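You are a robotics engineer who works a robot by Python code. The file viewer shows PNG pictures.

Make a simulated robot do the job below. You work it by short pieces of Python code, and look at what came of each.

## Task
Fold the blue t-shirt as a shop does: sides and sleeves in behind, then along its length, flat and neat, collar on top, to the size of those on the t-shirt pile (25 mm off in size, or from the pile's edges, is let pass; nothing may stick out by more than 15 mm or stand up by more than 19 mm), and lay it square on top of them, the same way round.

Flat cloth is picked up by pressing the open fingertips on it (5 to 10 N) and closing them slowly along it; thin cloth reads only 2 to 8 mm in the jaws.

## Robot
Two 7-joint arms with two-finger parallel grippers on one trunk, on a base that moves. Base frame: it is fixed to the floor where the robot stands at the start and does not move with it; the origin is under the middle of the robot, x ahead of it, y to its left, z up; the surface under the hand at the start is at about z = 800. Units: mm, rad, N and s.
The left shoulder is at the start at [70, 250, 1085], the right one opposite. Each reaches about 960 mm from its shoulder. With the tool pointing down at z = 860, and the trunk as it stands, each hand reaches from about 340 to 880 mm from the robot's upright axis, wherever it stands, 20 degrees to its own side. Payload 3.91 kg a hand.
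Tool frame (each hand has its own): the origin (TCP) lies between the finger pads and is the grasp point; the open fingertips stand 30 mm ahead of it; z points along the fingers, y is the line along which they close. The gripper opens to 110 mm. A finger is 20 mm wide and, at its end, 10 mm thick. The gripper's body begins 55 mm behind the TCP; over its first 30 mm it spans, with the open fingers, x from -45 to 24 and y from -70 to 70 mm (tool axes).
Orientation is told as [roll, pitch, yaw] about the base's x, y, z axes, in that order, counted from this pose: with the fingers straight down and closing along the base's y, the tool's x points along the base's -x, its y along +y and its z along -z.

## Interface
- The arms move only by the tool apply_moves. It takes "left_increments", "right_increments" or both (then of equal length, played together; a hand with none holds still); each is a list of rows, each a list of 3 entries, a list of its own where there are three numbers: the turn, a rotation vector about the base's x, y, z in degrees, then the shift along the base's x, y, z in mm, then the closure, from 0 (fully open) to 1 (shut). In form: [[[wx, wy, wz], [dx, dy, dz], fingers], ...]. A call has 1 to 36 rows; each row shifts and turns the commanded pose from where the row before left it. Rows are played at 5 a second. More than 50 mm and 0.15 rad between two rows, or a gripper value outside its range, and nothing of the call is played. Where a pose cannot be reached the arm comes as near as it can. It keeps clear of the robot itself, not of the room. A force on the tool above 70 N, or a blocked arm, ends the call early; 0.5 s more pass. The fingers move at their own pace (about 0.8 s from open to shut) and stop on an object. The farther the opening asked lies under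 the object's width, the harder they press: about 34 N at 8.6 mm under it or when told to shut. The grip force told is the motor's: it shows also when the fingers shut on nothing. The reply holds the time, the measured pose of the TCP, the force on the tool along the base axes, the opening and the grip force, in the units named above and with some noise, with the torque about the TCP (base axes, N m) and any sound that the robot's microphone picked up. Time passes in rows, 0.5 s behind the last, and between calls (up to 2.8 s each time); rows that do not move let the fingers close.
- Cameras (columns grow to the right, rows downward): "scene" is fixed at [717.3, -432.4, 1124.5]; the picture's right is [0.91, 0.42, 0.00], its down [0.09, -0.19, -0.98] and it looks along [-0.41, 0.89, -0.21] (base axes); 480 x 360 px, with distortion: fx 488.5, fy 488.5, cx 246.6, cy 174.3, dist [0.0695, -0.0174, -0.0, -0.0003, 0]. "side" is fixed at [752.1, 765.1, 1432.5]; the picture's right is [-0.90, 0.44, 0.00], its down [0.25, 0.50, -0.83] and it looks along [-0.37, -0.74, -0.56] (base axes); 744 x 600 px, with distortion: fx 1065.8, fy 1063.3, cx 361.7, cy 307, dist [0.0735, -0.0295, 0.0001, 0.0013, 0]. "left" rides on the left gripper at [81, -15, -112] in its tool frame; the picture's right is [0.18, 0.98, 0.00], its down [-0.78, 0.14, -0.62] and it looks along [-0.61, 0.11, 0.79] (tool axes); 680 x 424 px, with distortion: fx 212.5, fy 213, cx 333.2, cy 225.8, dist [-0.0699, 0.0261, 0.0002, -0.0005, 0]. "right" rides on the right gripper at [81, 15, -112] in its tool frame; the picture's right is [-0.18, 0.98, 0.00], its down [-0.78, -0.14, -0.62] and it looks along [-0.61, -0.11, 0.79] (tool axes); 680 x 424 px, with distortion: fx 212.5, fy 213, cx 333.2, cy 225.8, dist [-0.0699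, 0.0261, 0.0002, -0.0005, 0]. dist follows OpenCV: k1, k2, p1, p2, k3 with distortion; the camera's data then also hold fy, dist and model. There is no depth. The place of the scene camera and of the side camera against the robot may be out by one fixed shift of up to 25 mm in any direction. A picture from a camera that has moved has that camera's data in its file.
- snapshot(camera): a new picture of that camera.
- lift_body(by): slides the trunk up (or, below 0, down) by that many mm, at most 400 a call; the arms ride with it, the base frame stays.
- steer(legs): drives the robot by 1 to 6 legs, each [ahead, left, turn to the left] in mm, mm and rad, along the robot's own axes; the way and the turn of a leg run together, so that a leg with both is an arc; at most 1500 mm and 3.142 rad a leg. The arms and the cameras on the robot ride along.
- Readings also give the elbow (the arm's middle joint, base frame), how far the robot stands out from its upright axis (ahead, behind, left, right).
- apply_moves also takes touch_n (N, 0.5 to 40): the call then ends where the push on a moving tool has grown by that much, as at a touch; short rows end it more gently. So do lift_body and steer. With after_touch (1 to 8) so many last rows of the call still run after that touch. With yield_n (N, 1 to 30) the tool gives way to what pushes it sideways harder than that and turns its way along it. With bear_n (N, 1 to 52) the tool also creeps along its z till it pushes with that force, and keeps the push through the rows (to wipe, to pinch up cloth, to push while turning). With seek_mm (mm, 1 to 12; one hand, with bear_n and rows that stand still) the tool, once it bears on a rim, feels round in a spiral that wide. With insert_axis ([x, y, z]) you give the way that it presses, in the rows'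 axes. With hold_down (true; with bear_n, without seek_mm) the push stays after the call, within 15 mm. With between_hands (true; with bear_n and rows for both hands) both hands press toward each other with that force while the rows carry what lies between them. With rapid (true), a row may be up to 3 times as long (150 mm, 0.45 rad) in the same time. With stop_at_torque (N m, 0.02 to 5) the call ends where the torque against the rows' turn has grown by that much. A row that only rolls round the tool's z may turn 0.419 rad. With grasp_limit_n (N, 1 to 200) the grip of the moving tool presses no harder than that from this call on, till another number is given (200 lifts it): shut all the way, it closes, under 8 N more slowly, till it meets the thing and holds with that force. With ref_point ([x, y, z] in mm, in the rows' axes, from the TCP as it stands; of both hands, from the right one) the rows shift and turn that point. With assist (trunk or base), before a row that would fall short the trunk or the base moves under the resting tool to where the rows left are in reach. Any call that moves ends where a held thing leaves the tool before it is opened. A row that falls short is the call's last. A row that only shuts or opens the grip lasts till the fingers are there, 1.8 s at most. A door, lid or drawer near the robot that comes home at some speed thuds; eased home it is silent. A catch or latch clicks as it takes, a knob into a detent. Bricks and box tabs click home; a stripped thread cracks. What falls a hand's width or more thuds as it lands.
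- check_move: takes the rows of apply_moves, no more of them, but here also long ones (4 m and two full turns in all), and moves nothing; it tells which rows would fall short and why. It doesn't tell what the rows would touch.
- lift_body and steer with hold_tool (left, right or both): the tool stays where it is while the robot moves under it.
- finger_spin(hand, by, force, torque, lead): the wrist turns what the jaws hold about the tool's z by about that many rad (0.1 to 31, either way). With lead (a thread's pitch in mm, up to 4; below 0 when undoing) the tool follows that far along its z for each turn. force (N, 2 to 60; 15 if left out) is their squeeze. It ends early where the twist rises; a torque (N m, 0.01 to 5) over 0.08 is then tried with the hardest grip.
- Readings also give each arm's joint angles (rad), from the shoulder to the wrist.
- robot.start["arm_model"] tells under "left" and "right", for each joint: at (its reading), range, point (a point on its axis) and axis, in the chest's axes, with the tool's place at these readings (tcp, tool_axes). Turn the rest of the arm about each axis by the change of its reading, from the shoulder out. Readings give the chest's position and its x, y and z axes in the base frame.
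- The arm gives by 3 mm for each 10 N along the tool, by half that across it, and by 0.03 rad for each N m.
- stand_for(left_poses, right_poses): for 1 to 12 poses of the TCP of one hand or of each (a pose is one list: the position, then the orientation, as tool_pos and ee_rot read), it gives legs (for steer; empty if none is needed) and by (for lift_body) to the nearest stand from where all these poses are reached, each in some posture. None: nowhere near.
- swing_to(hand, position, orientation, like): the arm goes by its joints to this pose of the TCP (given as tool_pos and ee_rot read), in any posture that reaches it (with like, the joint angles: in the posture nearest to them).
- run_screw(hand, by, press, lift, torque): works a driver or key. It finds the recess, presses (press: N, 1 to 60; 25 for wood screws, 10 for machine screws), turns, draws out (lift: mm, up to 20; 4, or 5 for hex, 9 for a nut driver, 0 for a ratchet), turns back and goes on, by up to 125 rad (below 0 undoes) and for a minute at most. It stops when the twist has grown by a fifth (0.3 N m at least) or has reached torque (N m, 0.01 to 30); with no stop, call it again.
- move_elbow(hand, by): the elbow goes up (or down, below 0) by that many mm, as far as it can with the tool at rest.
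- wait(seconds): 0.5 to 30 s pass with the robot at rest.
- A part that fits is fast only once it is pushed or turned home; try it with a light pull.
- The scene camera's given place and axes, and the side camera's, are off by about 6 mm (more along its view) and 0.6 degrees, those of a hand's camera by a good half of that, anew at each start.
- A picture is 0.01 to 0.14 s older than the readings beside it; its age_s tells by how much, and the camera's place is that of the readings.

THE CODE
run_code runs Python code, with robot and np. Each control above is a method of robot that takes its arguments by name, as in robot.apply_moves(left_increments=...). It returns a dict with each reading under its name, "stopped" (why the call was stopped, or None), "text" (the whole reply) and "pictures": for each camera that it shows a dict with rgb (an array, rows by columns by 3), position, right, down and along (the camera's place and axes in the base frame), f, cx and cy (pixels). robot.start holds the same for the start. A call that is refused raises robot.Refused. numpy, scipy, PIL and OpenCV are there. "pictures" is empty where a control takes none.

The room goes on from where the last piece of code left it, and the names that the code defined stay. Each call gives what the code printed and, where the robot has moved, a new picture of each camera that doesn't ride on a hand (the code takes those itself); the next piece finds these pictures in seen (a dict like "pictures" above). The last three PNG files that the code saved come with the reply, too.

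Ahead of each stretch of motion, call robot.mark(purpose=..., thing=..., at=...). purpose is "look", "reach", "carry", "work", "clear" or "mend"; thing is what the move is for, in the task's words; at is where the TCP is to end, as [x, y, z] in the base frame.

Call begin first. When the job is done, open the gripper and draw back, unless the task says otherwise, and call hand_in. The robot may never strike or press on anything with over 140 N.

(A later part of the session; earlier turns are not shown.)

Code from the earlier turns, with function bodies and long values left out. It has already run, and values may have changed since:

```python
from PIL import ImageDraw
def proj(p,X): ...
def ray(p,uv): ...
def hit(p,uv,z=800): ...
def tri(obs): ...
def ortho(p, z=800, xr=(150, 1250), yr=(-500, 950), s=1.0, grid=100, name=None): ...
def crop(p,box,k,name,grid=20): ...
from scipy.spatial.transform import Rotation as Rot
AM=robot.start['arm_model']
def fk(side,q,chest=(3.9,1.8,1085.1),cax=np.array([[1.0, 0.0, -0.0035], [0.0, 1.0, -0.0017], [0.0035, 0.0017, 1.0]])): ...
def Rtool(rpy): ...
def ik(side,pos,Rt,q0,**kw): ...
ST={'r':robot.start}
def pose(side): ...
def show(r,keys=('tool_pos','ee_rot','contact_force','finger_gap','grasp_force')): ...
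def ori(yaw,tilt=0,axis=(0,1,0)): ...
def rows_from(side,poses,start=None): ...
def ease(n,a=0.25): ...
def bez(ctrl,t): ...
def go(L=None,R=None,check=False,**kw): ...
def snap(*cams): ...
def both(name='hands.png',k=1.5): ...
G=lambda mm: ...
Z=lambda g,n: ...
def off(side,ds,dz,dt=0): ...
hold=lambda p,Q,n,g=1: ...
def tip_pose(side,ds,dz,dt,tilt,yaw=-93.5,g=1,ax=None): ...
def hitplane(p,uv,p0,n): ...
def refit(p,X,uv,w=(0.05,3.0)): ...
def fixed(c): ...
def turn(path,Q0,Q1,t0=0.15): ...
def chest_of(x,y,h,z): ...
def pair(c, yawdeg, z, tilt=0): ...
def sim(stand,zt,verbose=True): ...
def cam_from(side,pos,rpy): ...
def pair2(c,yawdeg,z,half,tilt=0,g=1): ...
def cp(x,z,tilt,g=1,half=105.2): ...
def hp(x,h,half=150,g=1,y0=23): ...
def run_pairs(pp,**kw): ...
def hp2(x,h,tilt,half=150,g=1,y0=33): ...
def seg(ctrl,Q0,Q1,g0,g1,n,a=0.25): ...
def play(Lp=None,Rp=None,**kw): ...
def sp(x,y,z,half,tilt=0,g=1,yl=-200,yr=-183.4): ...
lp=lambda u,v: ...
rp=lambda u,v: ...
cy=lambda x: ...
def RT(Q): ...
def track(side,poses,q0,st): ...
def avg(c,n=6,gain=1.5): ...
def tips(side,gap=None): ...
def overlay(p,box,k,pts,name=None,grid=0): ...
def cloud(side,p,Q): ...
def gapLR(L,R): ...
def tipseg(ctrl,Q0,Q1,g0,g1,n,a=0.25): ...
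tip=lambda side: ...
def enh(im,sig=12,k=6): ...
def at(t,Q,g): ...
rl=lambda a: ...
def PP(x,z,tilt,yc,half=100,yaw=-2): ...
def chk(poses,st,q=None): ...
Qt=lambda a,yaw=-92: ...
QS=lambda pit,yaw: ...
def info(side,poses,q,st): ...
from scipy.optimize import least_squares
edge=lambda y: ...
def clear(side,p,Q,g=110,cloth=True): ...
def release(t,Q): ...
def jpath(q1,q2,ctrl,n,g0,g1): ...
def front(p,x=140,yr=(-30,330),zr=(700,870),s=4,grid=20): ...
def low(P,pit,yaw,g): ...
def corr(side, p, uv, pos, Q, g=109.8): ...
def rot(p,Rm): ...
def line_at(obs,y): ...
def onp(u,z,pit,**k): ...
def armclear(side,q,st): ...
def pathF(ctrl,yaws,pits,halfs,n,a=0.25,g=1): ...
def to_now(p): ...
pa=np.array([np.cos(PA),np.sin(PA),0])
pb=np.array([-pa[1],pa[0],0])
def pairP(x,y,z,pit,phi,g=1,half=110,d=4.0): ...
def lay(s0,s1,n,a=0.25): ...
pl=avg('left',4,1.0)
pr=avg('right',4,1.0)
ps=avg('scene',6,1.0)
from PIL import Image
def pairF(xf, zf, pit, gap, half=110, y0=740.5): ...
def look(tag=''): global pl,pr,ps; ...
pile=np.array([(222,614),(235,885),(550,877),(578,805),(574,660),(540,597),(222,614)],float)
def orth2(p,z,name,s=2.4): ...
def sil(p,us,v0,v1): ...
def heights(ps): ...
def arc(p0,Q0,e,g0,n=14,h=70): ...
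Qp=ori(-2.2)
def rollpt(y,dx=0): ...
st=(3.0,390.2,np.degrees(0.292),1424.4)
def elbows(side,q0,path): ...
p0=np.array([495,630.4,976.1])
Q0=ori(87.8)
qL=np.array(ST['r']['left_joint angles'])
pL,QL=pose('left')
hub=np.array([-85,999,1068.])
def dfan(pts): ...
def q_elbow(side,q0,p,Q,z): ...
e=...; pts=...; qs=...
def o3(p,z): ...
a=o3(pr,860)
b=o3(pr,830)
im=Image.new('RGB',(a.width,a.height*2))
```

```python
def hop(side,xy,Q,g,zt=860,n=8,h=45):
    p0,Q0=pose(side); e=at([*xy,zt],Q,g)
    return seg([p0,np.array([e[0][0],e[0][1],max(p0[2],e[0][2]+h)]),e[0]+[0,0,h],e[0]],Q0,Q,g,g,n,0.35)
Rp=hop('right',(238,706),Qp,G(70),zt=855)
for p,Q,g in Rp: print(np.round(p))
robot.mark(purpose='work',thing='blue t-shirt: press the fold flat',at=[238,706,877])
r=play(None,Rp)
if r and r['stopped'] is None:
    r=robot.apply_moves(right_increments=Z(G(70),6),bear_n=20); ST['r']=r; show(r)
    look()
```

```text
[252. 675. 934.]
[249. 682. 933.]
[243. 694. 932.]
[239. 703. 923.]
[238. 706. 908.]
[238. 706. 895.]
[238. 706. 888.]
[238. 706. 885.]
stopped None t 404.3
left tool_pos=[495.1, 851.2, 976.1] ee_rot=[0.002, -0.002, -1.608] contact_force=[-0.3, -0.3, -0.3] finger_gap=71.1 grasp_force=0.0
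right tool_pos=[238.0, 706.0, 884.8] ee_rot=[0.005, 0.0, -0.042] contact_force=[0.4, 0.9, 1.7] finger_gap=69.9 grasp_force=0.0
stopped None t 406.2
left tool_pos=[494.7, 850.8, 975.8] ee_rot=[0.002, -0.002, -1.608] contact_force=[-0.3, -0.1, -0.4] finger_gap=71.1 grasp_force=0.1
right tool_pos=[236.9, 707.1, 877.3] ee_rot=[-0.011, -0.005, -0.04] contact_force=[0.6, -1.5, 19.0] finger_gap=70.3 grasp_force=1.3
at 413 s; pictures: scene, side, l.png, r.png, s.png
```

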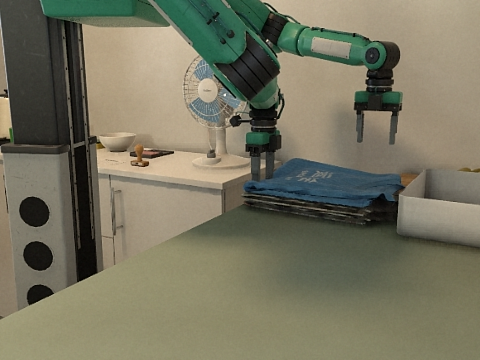

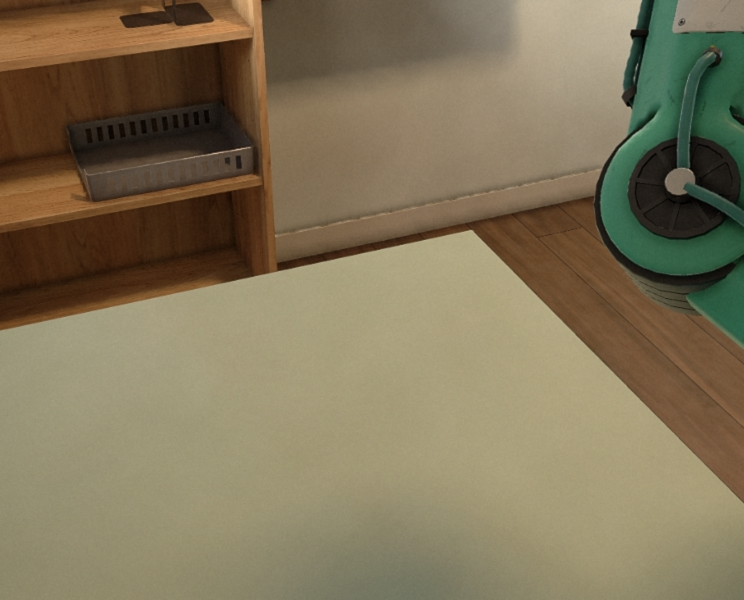

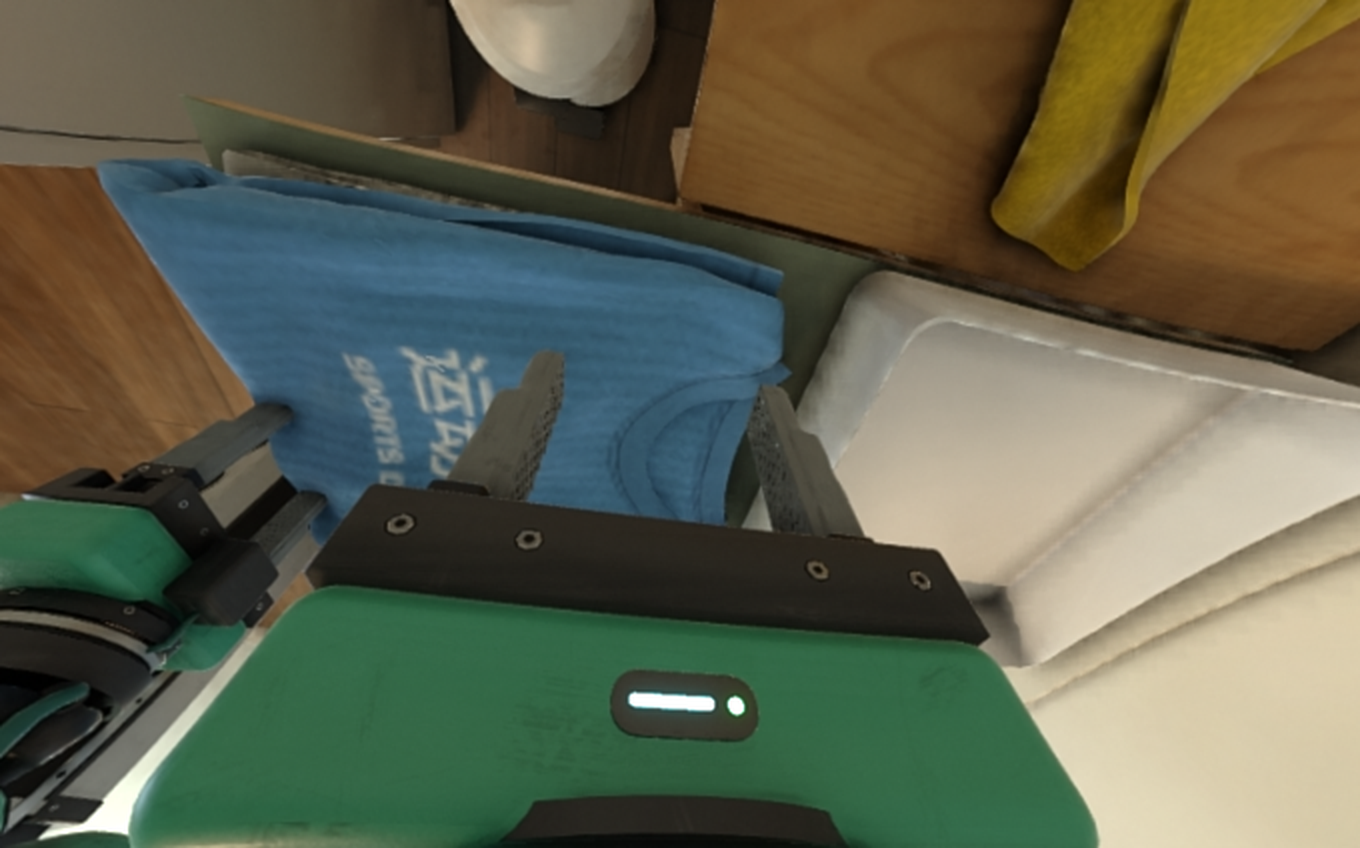

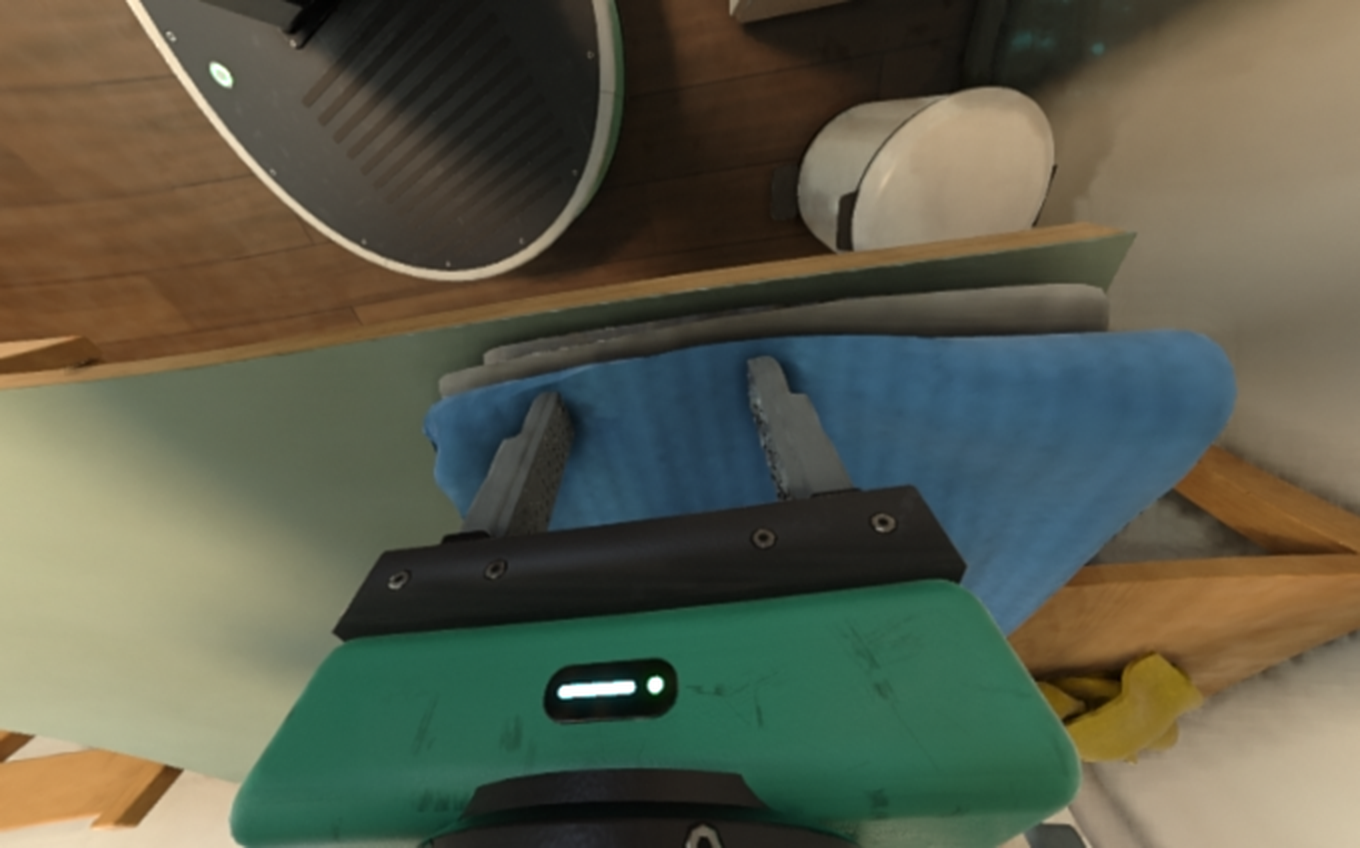

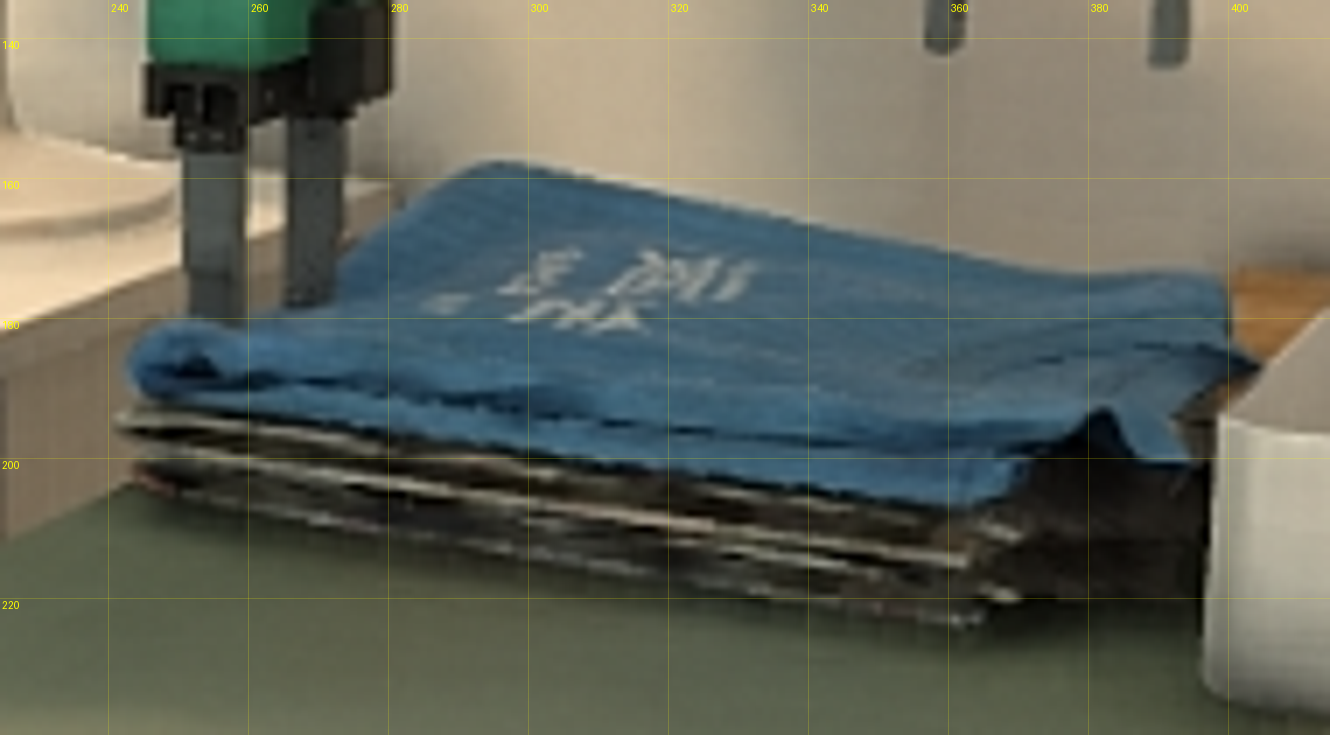

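```python
robot.mark(purpose='reach',thing='blue t-shirt: left half of the fold',at=[250,828,880])
r=robot.move_elbow(hand='left',by=130); ST['r']=r; show(r); print(r['left_elbow'],r['left_joint angles'],r['chest position'])
pL,QL=pose('left'); pR,QR=pose('right')
Ql=ori(-5); eL=at([250,828,856],Ql,G(70))
n=18
P_=seg([pL,np.array([pL[0]-130,pL[1]+10,pL[2]]),eL[0]+[0,20,100],eL[0]+[0,0,70],eL[0]],QL,Ql,G(70),G(70),n,0.35)
rv=(Ql*QL.inv()).as_rotvec(); fr=list(ease(14,0.15))+[1]*(n-14)
Lp=[(p,Rot.from_rotvec(rv*f)*QL,g) for (p,Q,g),f in zip(P_,fr)]
eR=at([546,636,853],Qp,G(20))
P_=seg([pR,pR+[0,0,70],pR+[0,-110,110],eR[0]+[-100,-10,90],eR[0]+[0,0,90],eR[0]+[0,0,60],eR[0]],QR,Qp,G(70),G(20),n,0.25)
Rp=[(p,Q,G(np.interp(i,[3,12],[70,20]))) for i,(p,Q,g) in enumerate(P_)]
for a,b in zip(Lp,Rp): print(np.round(a[0]),np.round(b[0]),round(np.linalg.norm(a[0]-b[0])))
print(robot.check_move(left_increments=rows_from('left',Lp),right_increments=rows_from('right',Rp))['text'])
w,m,qs,pts=elbows('left',r['left_joint angles'],Lp); print(w,m,np.round(pts[-1][3]),round(min(dfan(p) for p in pts)))
```

```text
stopped None t 414.4
left tool_pos=[495.0, 850.6, 976.5] ee_rot=[0.004, -0.002, -1.608] contact_force=[0.0, -0.1, -0.3] finger_gap=71.1 grasp_force=0.0
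right tool_pos=[236.9, 707.2, 877.4] ee_rot=[-0.011, -0.004, -0.04] contact_force=[0.5, -0.9, 18.4] finger_gap=70.3 grasp_force=0.8
[214.1, 980.9, 1375.0] [1.443, 0.737, -2.07, 1.497, 1.503, -0.977, -1.094] [5.3, 391.5, 1423.3]
[493. 851. 977.] [237. 707. 881.] 309
[487. 851. 977.] [237. 705. 891.] 301
[476. 852. 977.] [239. 699. 908.] 291
[462. 853. 977.] [246. 686. 927.] 277
[443. 853. 977.] [265. 668. 945.] 259
[420. 854. 977.] [291. 654. 956.] 239
[394. 854. 977.] [320. 644. 963.] 222
[367. 853. 977.] [351. 638. 967.] 216
[341. 851. 976.] [382. 634. 968.] 221
[315. 848. 973.] [414. 631. 968.] 238
[290. 844. 968.] [445. 631. 966.] 264
[267. 838. 956.] [477. 631. 962.] 295
[255. 833. 937.] [507. 633. 953.] 323
[251. 830. 919.] [534. 635. 937.] 344
[250. 829. 905.] [544. 636. 915.] 352
[250. 828. 894.] [546. 636. 897.] 353
[250. 828. 888.] [546. 636. 887.] 353
[250. 828. 886.] [546. 636. 883.] 353
every row is in reach
0.0 0.44 [  73. 1030. 1331.] 83
at 415 s; pictures: scene, side
```

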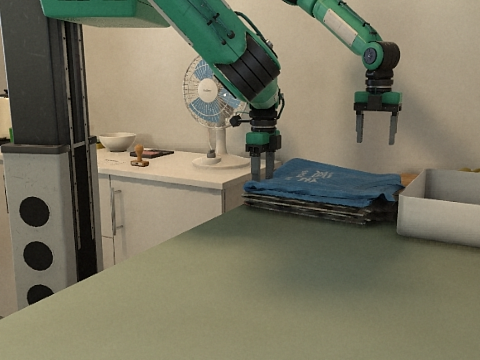

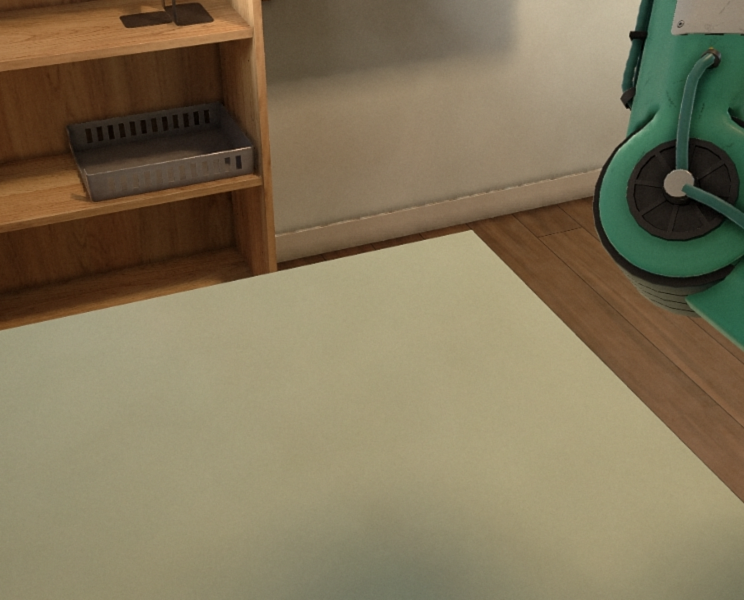

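```python
Rp=[(p+[0,0,min(7,2.5*(i+1))],Q,g) for i,(p,Q,g) in enumerate(Rp)]
robot.mark(purpose='work',thing='blue t-shirt: press the fold and the shoulder flat',at=[250,828,878])
r=play(Lp,Rp); print(r['left_elbow'])
if r and r['stopped'] is None:
    r=robot.apply_moves(left_increments=Z(G(70),7),right_increments=Z(G(20),7),bear_n=18); ST['r']=r; show(r); print(r['left_elbow'])
look()
```

```text
stopped None t 419.0
left tool_pos=[250.5, 829.1, 886.4] ee_rot=[-0.005, 0.002, -0.087] contact_force=[-0.4, -0.4, 0.3] finger_gap=69.9 grasp_force=0.0
right tool_pos=[547.0, 635.1, 882.5] ee_rot=[0.014, 0.004, -0.04] contact_force=[0.6, 0.7, 0.9] finger_gap=19.8 grasp_force=0.0
[72.0, 1031.1, 1332.9]
stopped None t 420.8
left tool_pos=[250.7, 827.6, 877.2] ee_rot=[0.016, -0.01, -0.087] contact_force=[-0.9, 0.1, 17.5] finger_gap=69.9 grasp_force=0.0
right tool_pos=[546.7, 635.7, 875.0] ee_rot=[0.011, 0.007, -0.038] contact_force=[-0.5, -1.9, 20.0] finger_gap=20.1 grasp_force=0.6
[77.0, 1028.1, 1326.2]
at 421 s; pictures: scene, side, l.png, r.png, s.png
```

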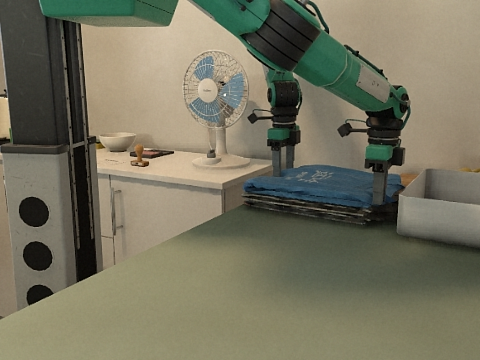

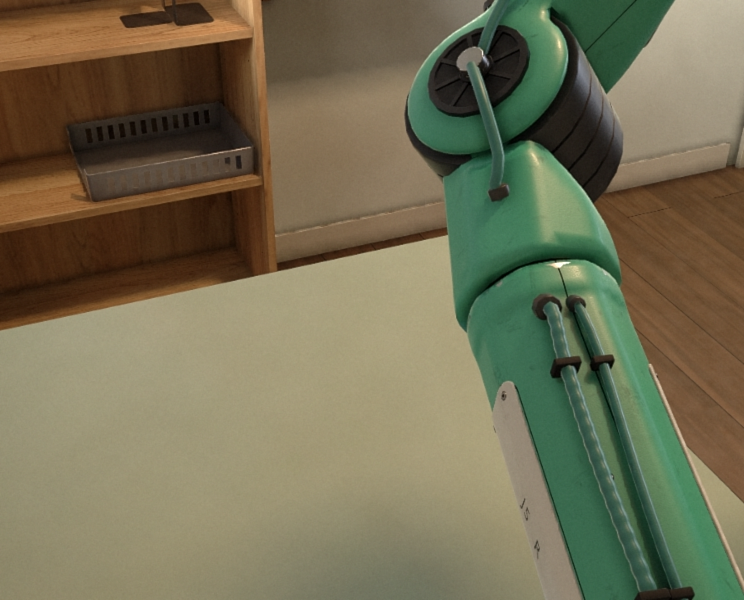

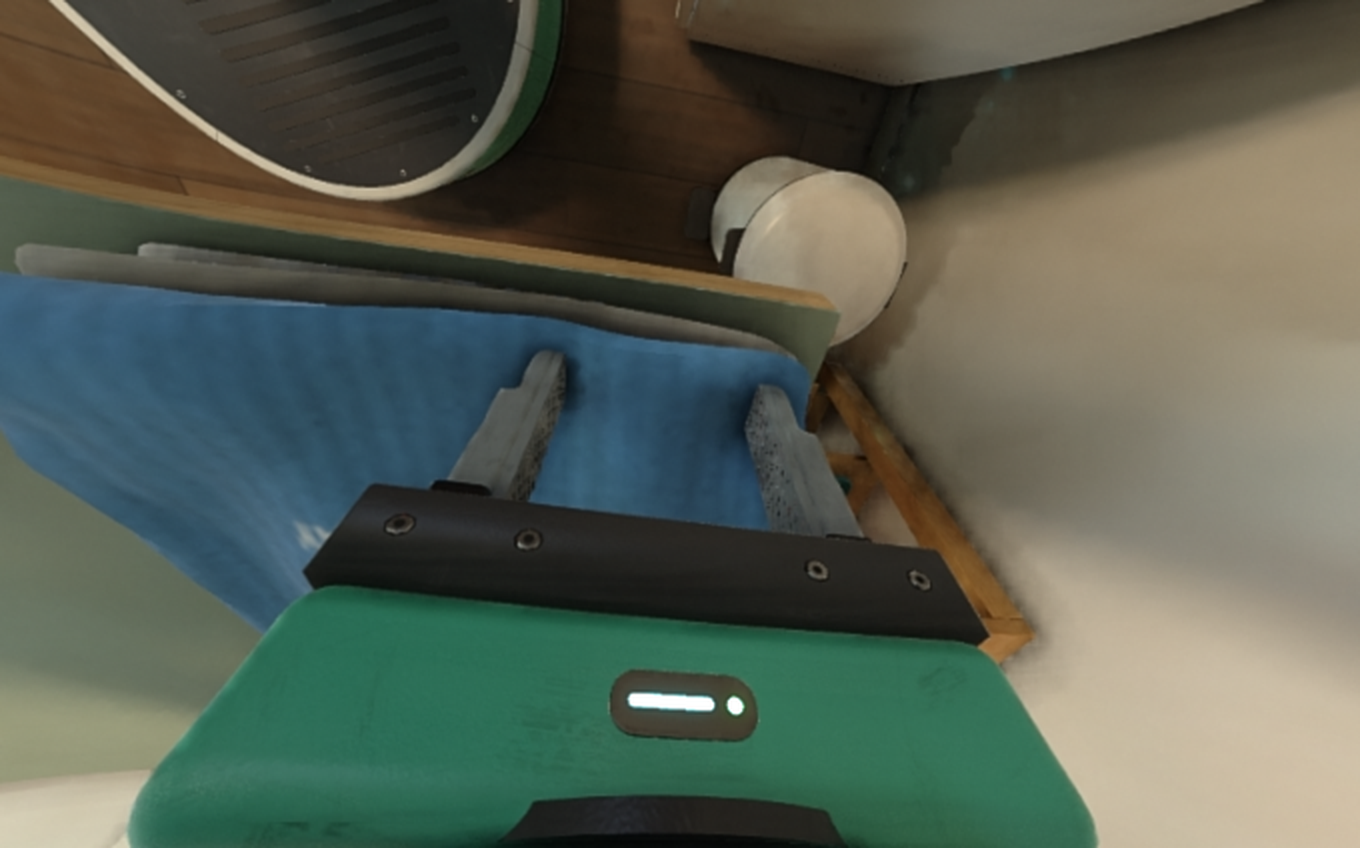

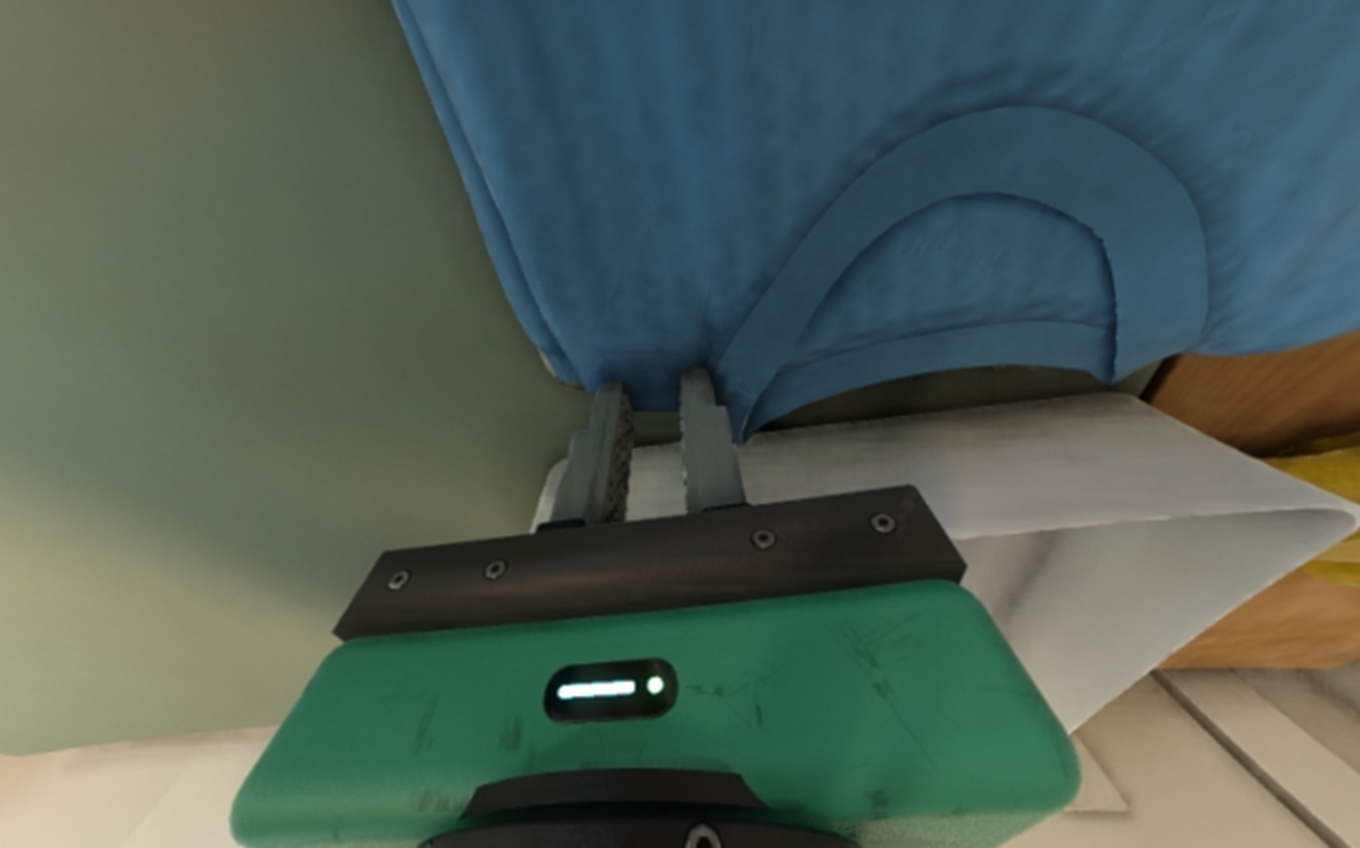

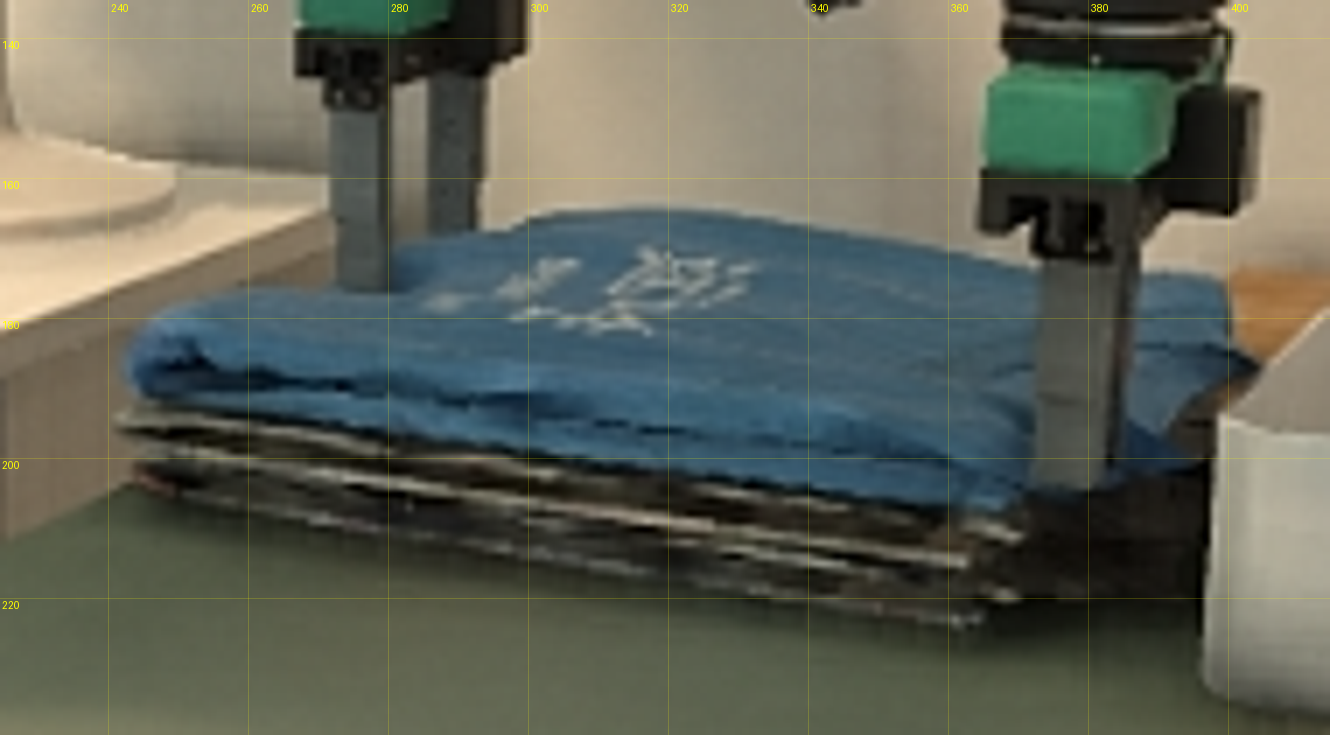

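```python
pL,QL=pose('left'); pR,QR=pose('right')
robot.mark(purpose='clear',thing='blue t-shirt',at=[258,828,945])
Lp=seg([pL,pL+[0,0,50],np.array([258,828,951.])],QL,Ql,G(70),G(70),8,0.4)
Rp=seg([pR,pR+[0,0,50],np.array([535,630,960.])],QR,Qp,G(20),G(20),8,0.4)
Rp=[(p,Q,G(np.interp(i,[3,7],[20,70]))) for i,(p,Q,g) in enumerate(Rp)]
r=play(Lp,Rp); print(r['left_elbow'])
look(); heights(ps)
```

```text
stopped None t 422.9
left tool_pos=[257.1, 828.9, 944.4] ee_rot=[-0.019, 0.01, -0.087] contact_force=[-0.2, 0.0, -0.4] finger_gap=69.9 grasp_force=0.1
right tool_pos=[535.3, 630.2, 952.8] ee_rot=[0.005, -0.004, -0.038] contact_force=[0.4, 0.9, 0.1] finger_gap=69.9 grasp_force=0.1
[48.0, 1040.0, 1360.1]
fold ridge
250 178.4 [249. 601. 878.]
254 177.3 [250. 623. 876.]
258 176.1 [251. 645. 875.]
262 175.7 [252. 669. 871.]
266 175.2 [253. 693. 868.]
270 173.2 [254. 718. 868.]
274 171.0 [255. 744. 869.]
278 167.8 [256. 771. 873.]
282 165.7 [257. 799. 874.]
286 164.5 [258. 827. 873.]
290 163.4 [259. 857. 870.]
294 162.7 [261. 889. 867.]
298 162.4 [262. 921. 863.]
left edge
296 162.6 [272. 873. 871.]
304 162.6 [296. 872. 873.]
312 163.1 [320. 871. 874.]
320 163.7 [344. 870. 874.]
328 164.7 [367. 869. 873.]
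336 166.2 [390. 868. 870.]
344 167.6 [412. 868. 868.]
352 169.1 [435. 867. 866.]
360 170.6 [456. 866. 864.]
368 172.4 [478. 865. 861.]
376 173.5 [499. 864. 860.]
384 173.7 [520. 863. 861.]
392 173.6 [540. 863. 864.]
400 183.4 [562. 862. 839.]
at 423 s; pictures: scene, side, l.png, r.png, s.png
```

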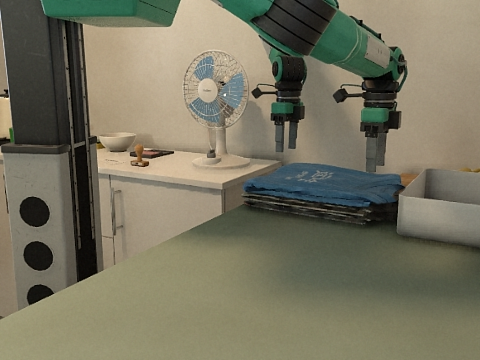

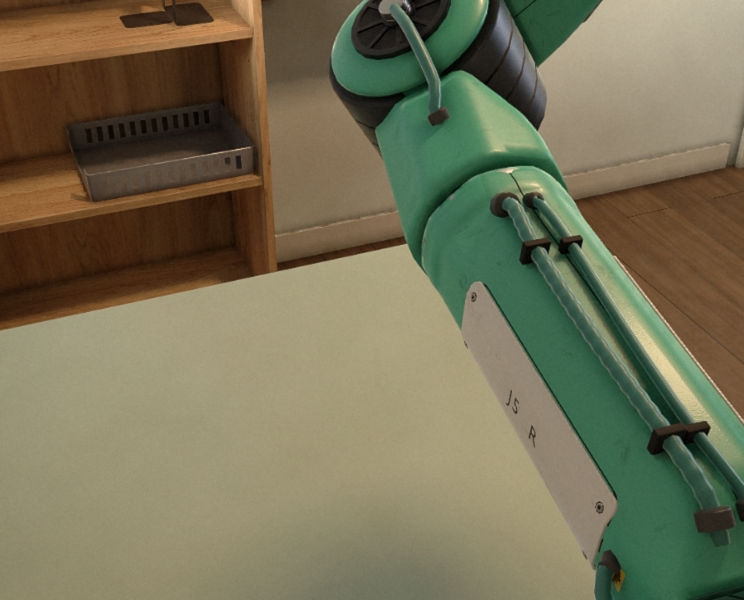

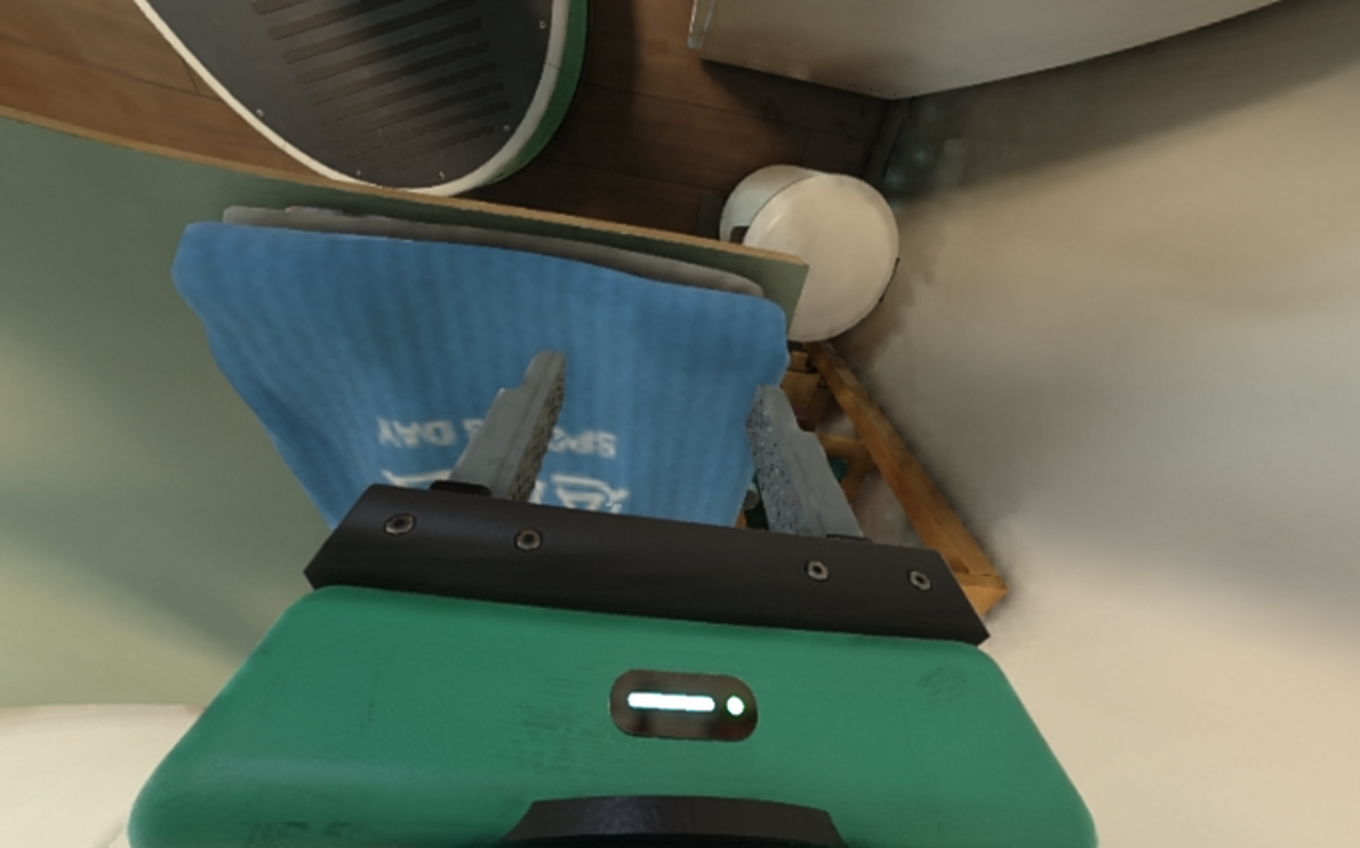

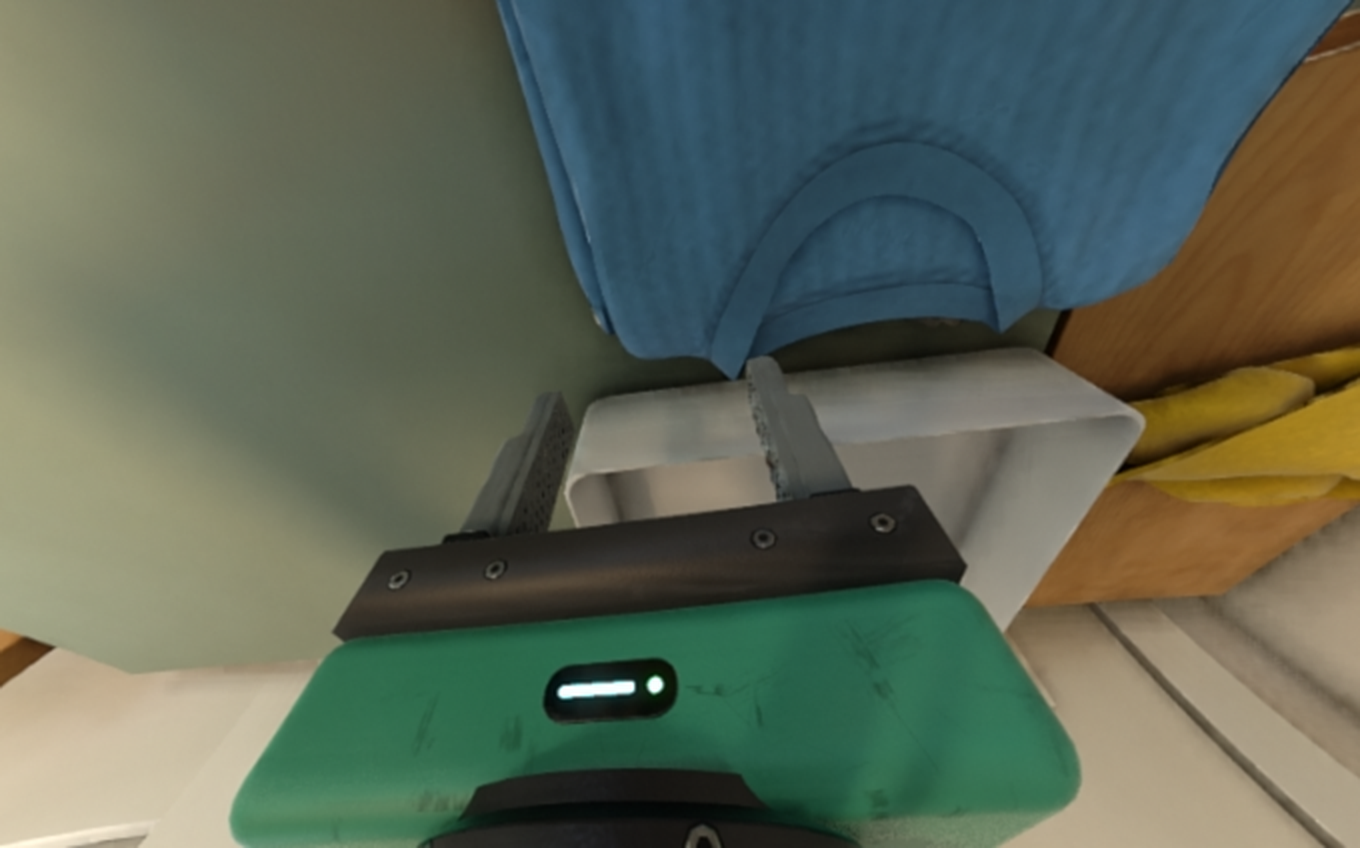

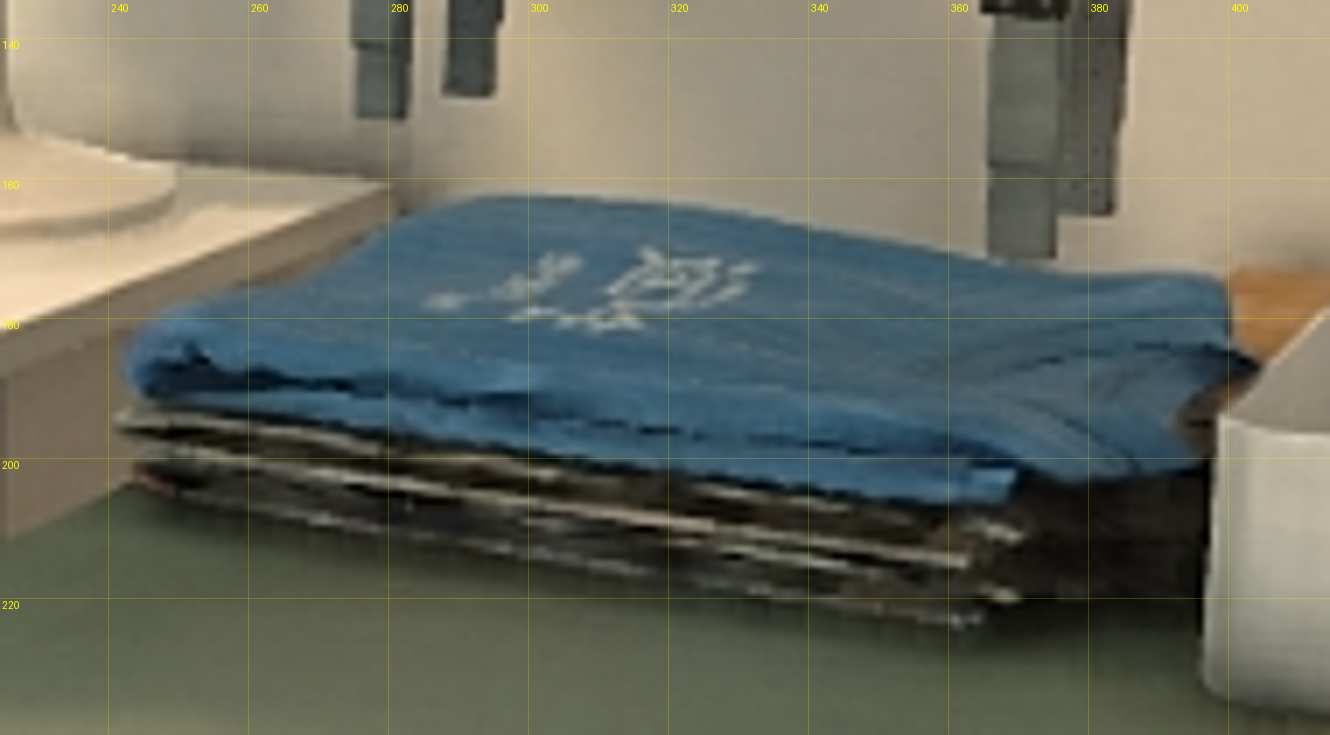

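```python
pL,QL=pose('left'); pR,QR=pose('right')
QL1=ori(-92.2); QR1=ori(87.8)
eL=at([358,867,857],QL1,G(75)); eR=at([280,626,855],QR1,G(75))
n=17
def way(p0,Q0,e,ctrl):
    P_=seg([p0]+ctrl+[e[0]],Q0,e[1],G(70),e[2],n,0.35)
    rv=(e[1]*Q0.inv()).as_rotvec(); fr=list(ease(13,0.15))+[1]*(n-13)
    return [(p,Rot.from_rotvec(rv*f)*Q0,g) for (p,Q,g),f in zip(P_,fr)]
Lp=way(pL,QL,eL,[pL+[50,20,10],eL[0]+[0,0,80],eL[0]+[0,0,60]])
Rp=way(pR,QR,eR,[pR+[-120,-5,5],eR[0]+[0,0,85],eR[0]+[0,0,70]])
for a,b in zip(Lp,Rp): print(np.round(a[0]),round(a[1].as_euler('xyz',degrees=True)[2]),np.round(b[0]),round(b[1].as_euler('xyz',degrees=True)[2]),round(np.linalg.norm(a[0]-b[0])))
print(robot.check_move(left_increments=rows_from('left',Lp),right_increments=rows_from('right',Rp))['text'])
w,m,qs,pts=elbows('left',ST['r']['left_joint angles'],Lp); print(w,m,np.round(pts[-1][3]),round(min(dfan(p) for p in pts)))
```

```text
[258. 829. 945.] -7 [533. 630. 953.] 0 339
[262. 831. 945.] -13 [526. 630. 953.] 6 332
[267. 833. 946.] -21 [514. 629. 954.] 14 320
[275. 836. 948.] -29 [498. 629. 955.] 22 304
[285. 840. 950.] -37 [477. 628. 956.] 31 286
[298. 845. 952.] -45 [451. 628. 957.] 39 266
[311. 850. 954.] -53 [424. 627. 958.] 47 250
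[325. 855. 955.] -60 [396. 627. 959.] 55 239
[339. 860. 953.] -68 [368. 626. 959.] 63 236
[350. 864. 944.] -76 [340. 626. 958.] 71 239
[356. 866. 931.] -84 [313. 626. 953.] 79 245
[357. 867. 918.] -90 [291. 626. 941.] 86 251
[358. 867. 907.] -92 [282. 626. 922.] 88 253
[358. 867. 898.] -92 [280. 626. 906.] 88 253
[358. 867. 892.] -92 [280. 626. 894.] 88 253
[358. 867. 888.] -92 [280. 626. 887.] 88 253
[358. 867. 887.] -92 [280. 626. 885.] 88 253
every row is in reach
0.0 0.33 [ 154. 1010. 1351.] 102
at 423 s; pictures: scene, side
```

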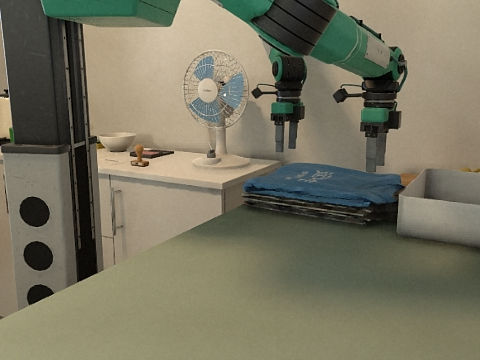

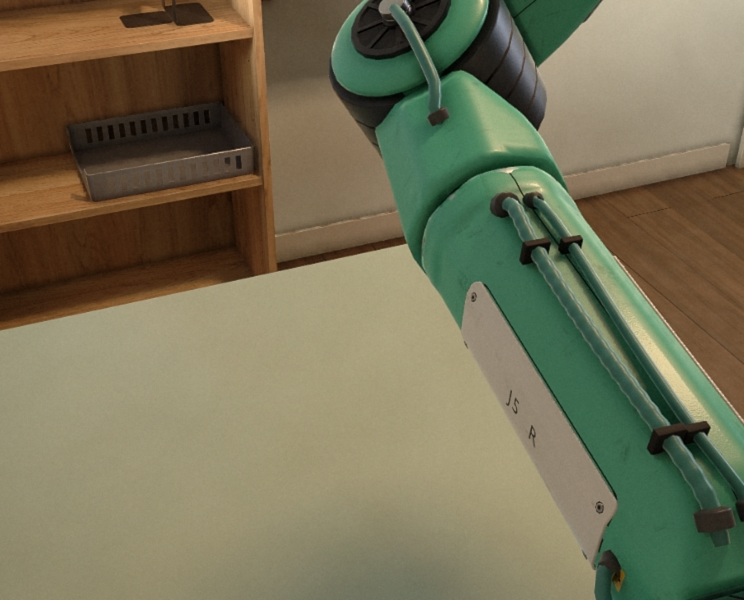

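```python
robot.mark(purpose='work',thing='blue t-shirt: press the side folds flat',at=[358,867,878])
r=play(Lp,Rp)
if r and r['stopped'] is None:
    r=robot.apply_moves(left_increments=Z(G(75),7),right_increments=Z(G(75),7),bear_n=18); ST['r']=r; show(r)
    pp=avg('scene',6,1.2); im1=crop(pp,(225,145,415,230),7,'s0.png')
    pL,QL=pose('left'); pR,QR=pose('right')
    robot.mark(purpose='clear',thing='blue t-shirt',at=[380,868,1005])
    Lp=seg([pL,pL+[0,0,80],np.array([380,868,1011.])],QL,QL1,G(75),0,11,0.35)
    Rp=seg([pR,pR+[0,0,100],np.array([370,618,1011.])],QR,QR1,G(75),0,11,0.35)
    Lp=[(p,Q,G(np.interp(i,[4,10],[75,110]))) for i,(p,Q,g) in enumerate(Lp)]
    Rp=[(p,Q,G(np.interp(i,[4,10],[75,110]))) for i,(p,Q,g) in enumerate(Rp)]
    r=play(Lp,Rp); print(r['left_elbow'])
    look(); heights(ps)
    im2=crop(ps,(225,145,415,230),7,'s0.png'); im=Image.new('RGB',(im1.width,im1.height*2)); im.paste(im1,(0,0)); im.paste(im2,(0,im1.height)); 
    a=orth2(pl,858,None); b=orth2(pr,858,None)
    io=Image.new('RGB',(a.width*2,a.height)); io.paste(a,(0,0)); io.paste(b,(a.width,0)); io.save('o.png'); im.save('s2.png')
```

```text
stopped None t 426.9
left tool_pos=[359.0, 866.7, 886.8] ee_rot=[-0.002, 0.0, -1.606] contact_force=[-0.1, -0.1, 0.0] finger_gap=73.0 grasp_force=0.5
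right tool_pos=[280.0, 626.0, 885.3] ee_rot=[0.007, 0.0, 1.53] contact_force=[0.7, 0.3, 1.7] finger_gap=73.0 grasp_force=0.1
stopped None t 429.2
left tool_pos=[358.8, 867.1, 878.0] ee_rot=[0.011, 0.002, -1.602] contact_force=[-1.7, 1.0, 17.4] finger_gap=73.0 grasp_force=0.7
right tool_pos=[279.2, 626.2, 878.4] ee_rot=[0.003, -0.001, 1.532] contact_force=[2.0, -0.4, 17.5] finger_gap=74.9 grasp_force=0.0
stopped None t 431.9
left tool_pos=[380.3, 868.4, 1003.9] ee_rot=[-0.007, -0.005, -1.611] contact_force=[-0.2, -0.3, -0.2] finger_gap=109.8 grasp_force=0.0
right tool_pos=[371.4, 617.6, 1004.1] ee_rot=[0.002, -0.001, 1.532] contact_force=[0.3, 0.9, 0.3] finger_gap=109.4 grasp_force=0.1
[108.9, 1031.0, 1391.0]
fold ridge
250 179.7 [249. 601. 875.]
254 177.9 [250. 623. 875.]
258 175.9 [251. 645. 875.]
262 174.9 [252. 669. 873.]
266 174.8 [253. 693. 869.]
270 173.1 [254. 718. 868.]
274 170.9 [255. 744. 870.]
278 168.1 [256. 771. 872.]
282 165.9 [257. 799. 874.]
286 164.5 [258. 827. 872.]
290 163.3 [259. 857. 871.]
294 162.1 [261. 889. 869.]
298 162.2 [262. 921. 863.]
left edge
296 162.0 [272. 873. 873.]
304 163.2 [296. 872. 871.]
312 164.9 [320. 871. 868.]
320 165.4 [344. 870. 869.]
328 166.7 [367. 869. 867.]
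336 168.9 [390. 868. 863.]
344 169.7 [413. 868. 863.]
352 169.7 [435. 867. 865.]
360 170.5 [456. 866. 864.]
368 171.9 [478. 865. 863.]
376 172.9 [499. 864. 862.]
384 173.2 [520. 863. 863.]
392 173.7 [540. 863. 863.]
400 183.6 [562. 862. 839.]
at 432 s; pictures: scene, side, s0.png, o.png, s2.png
```

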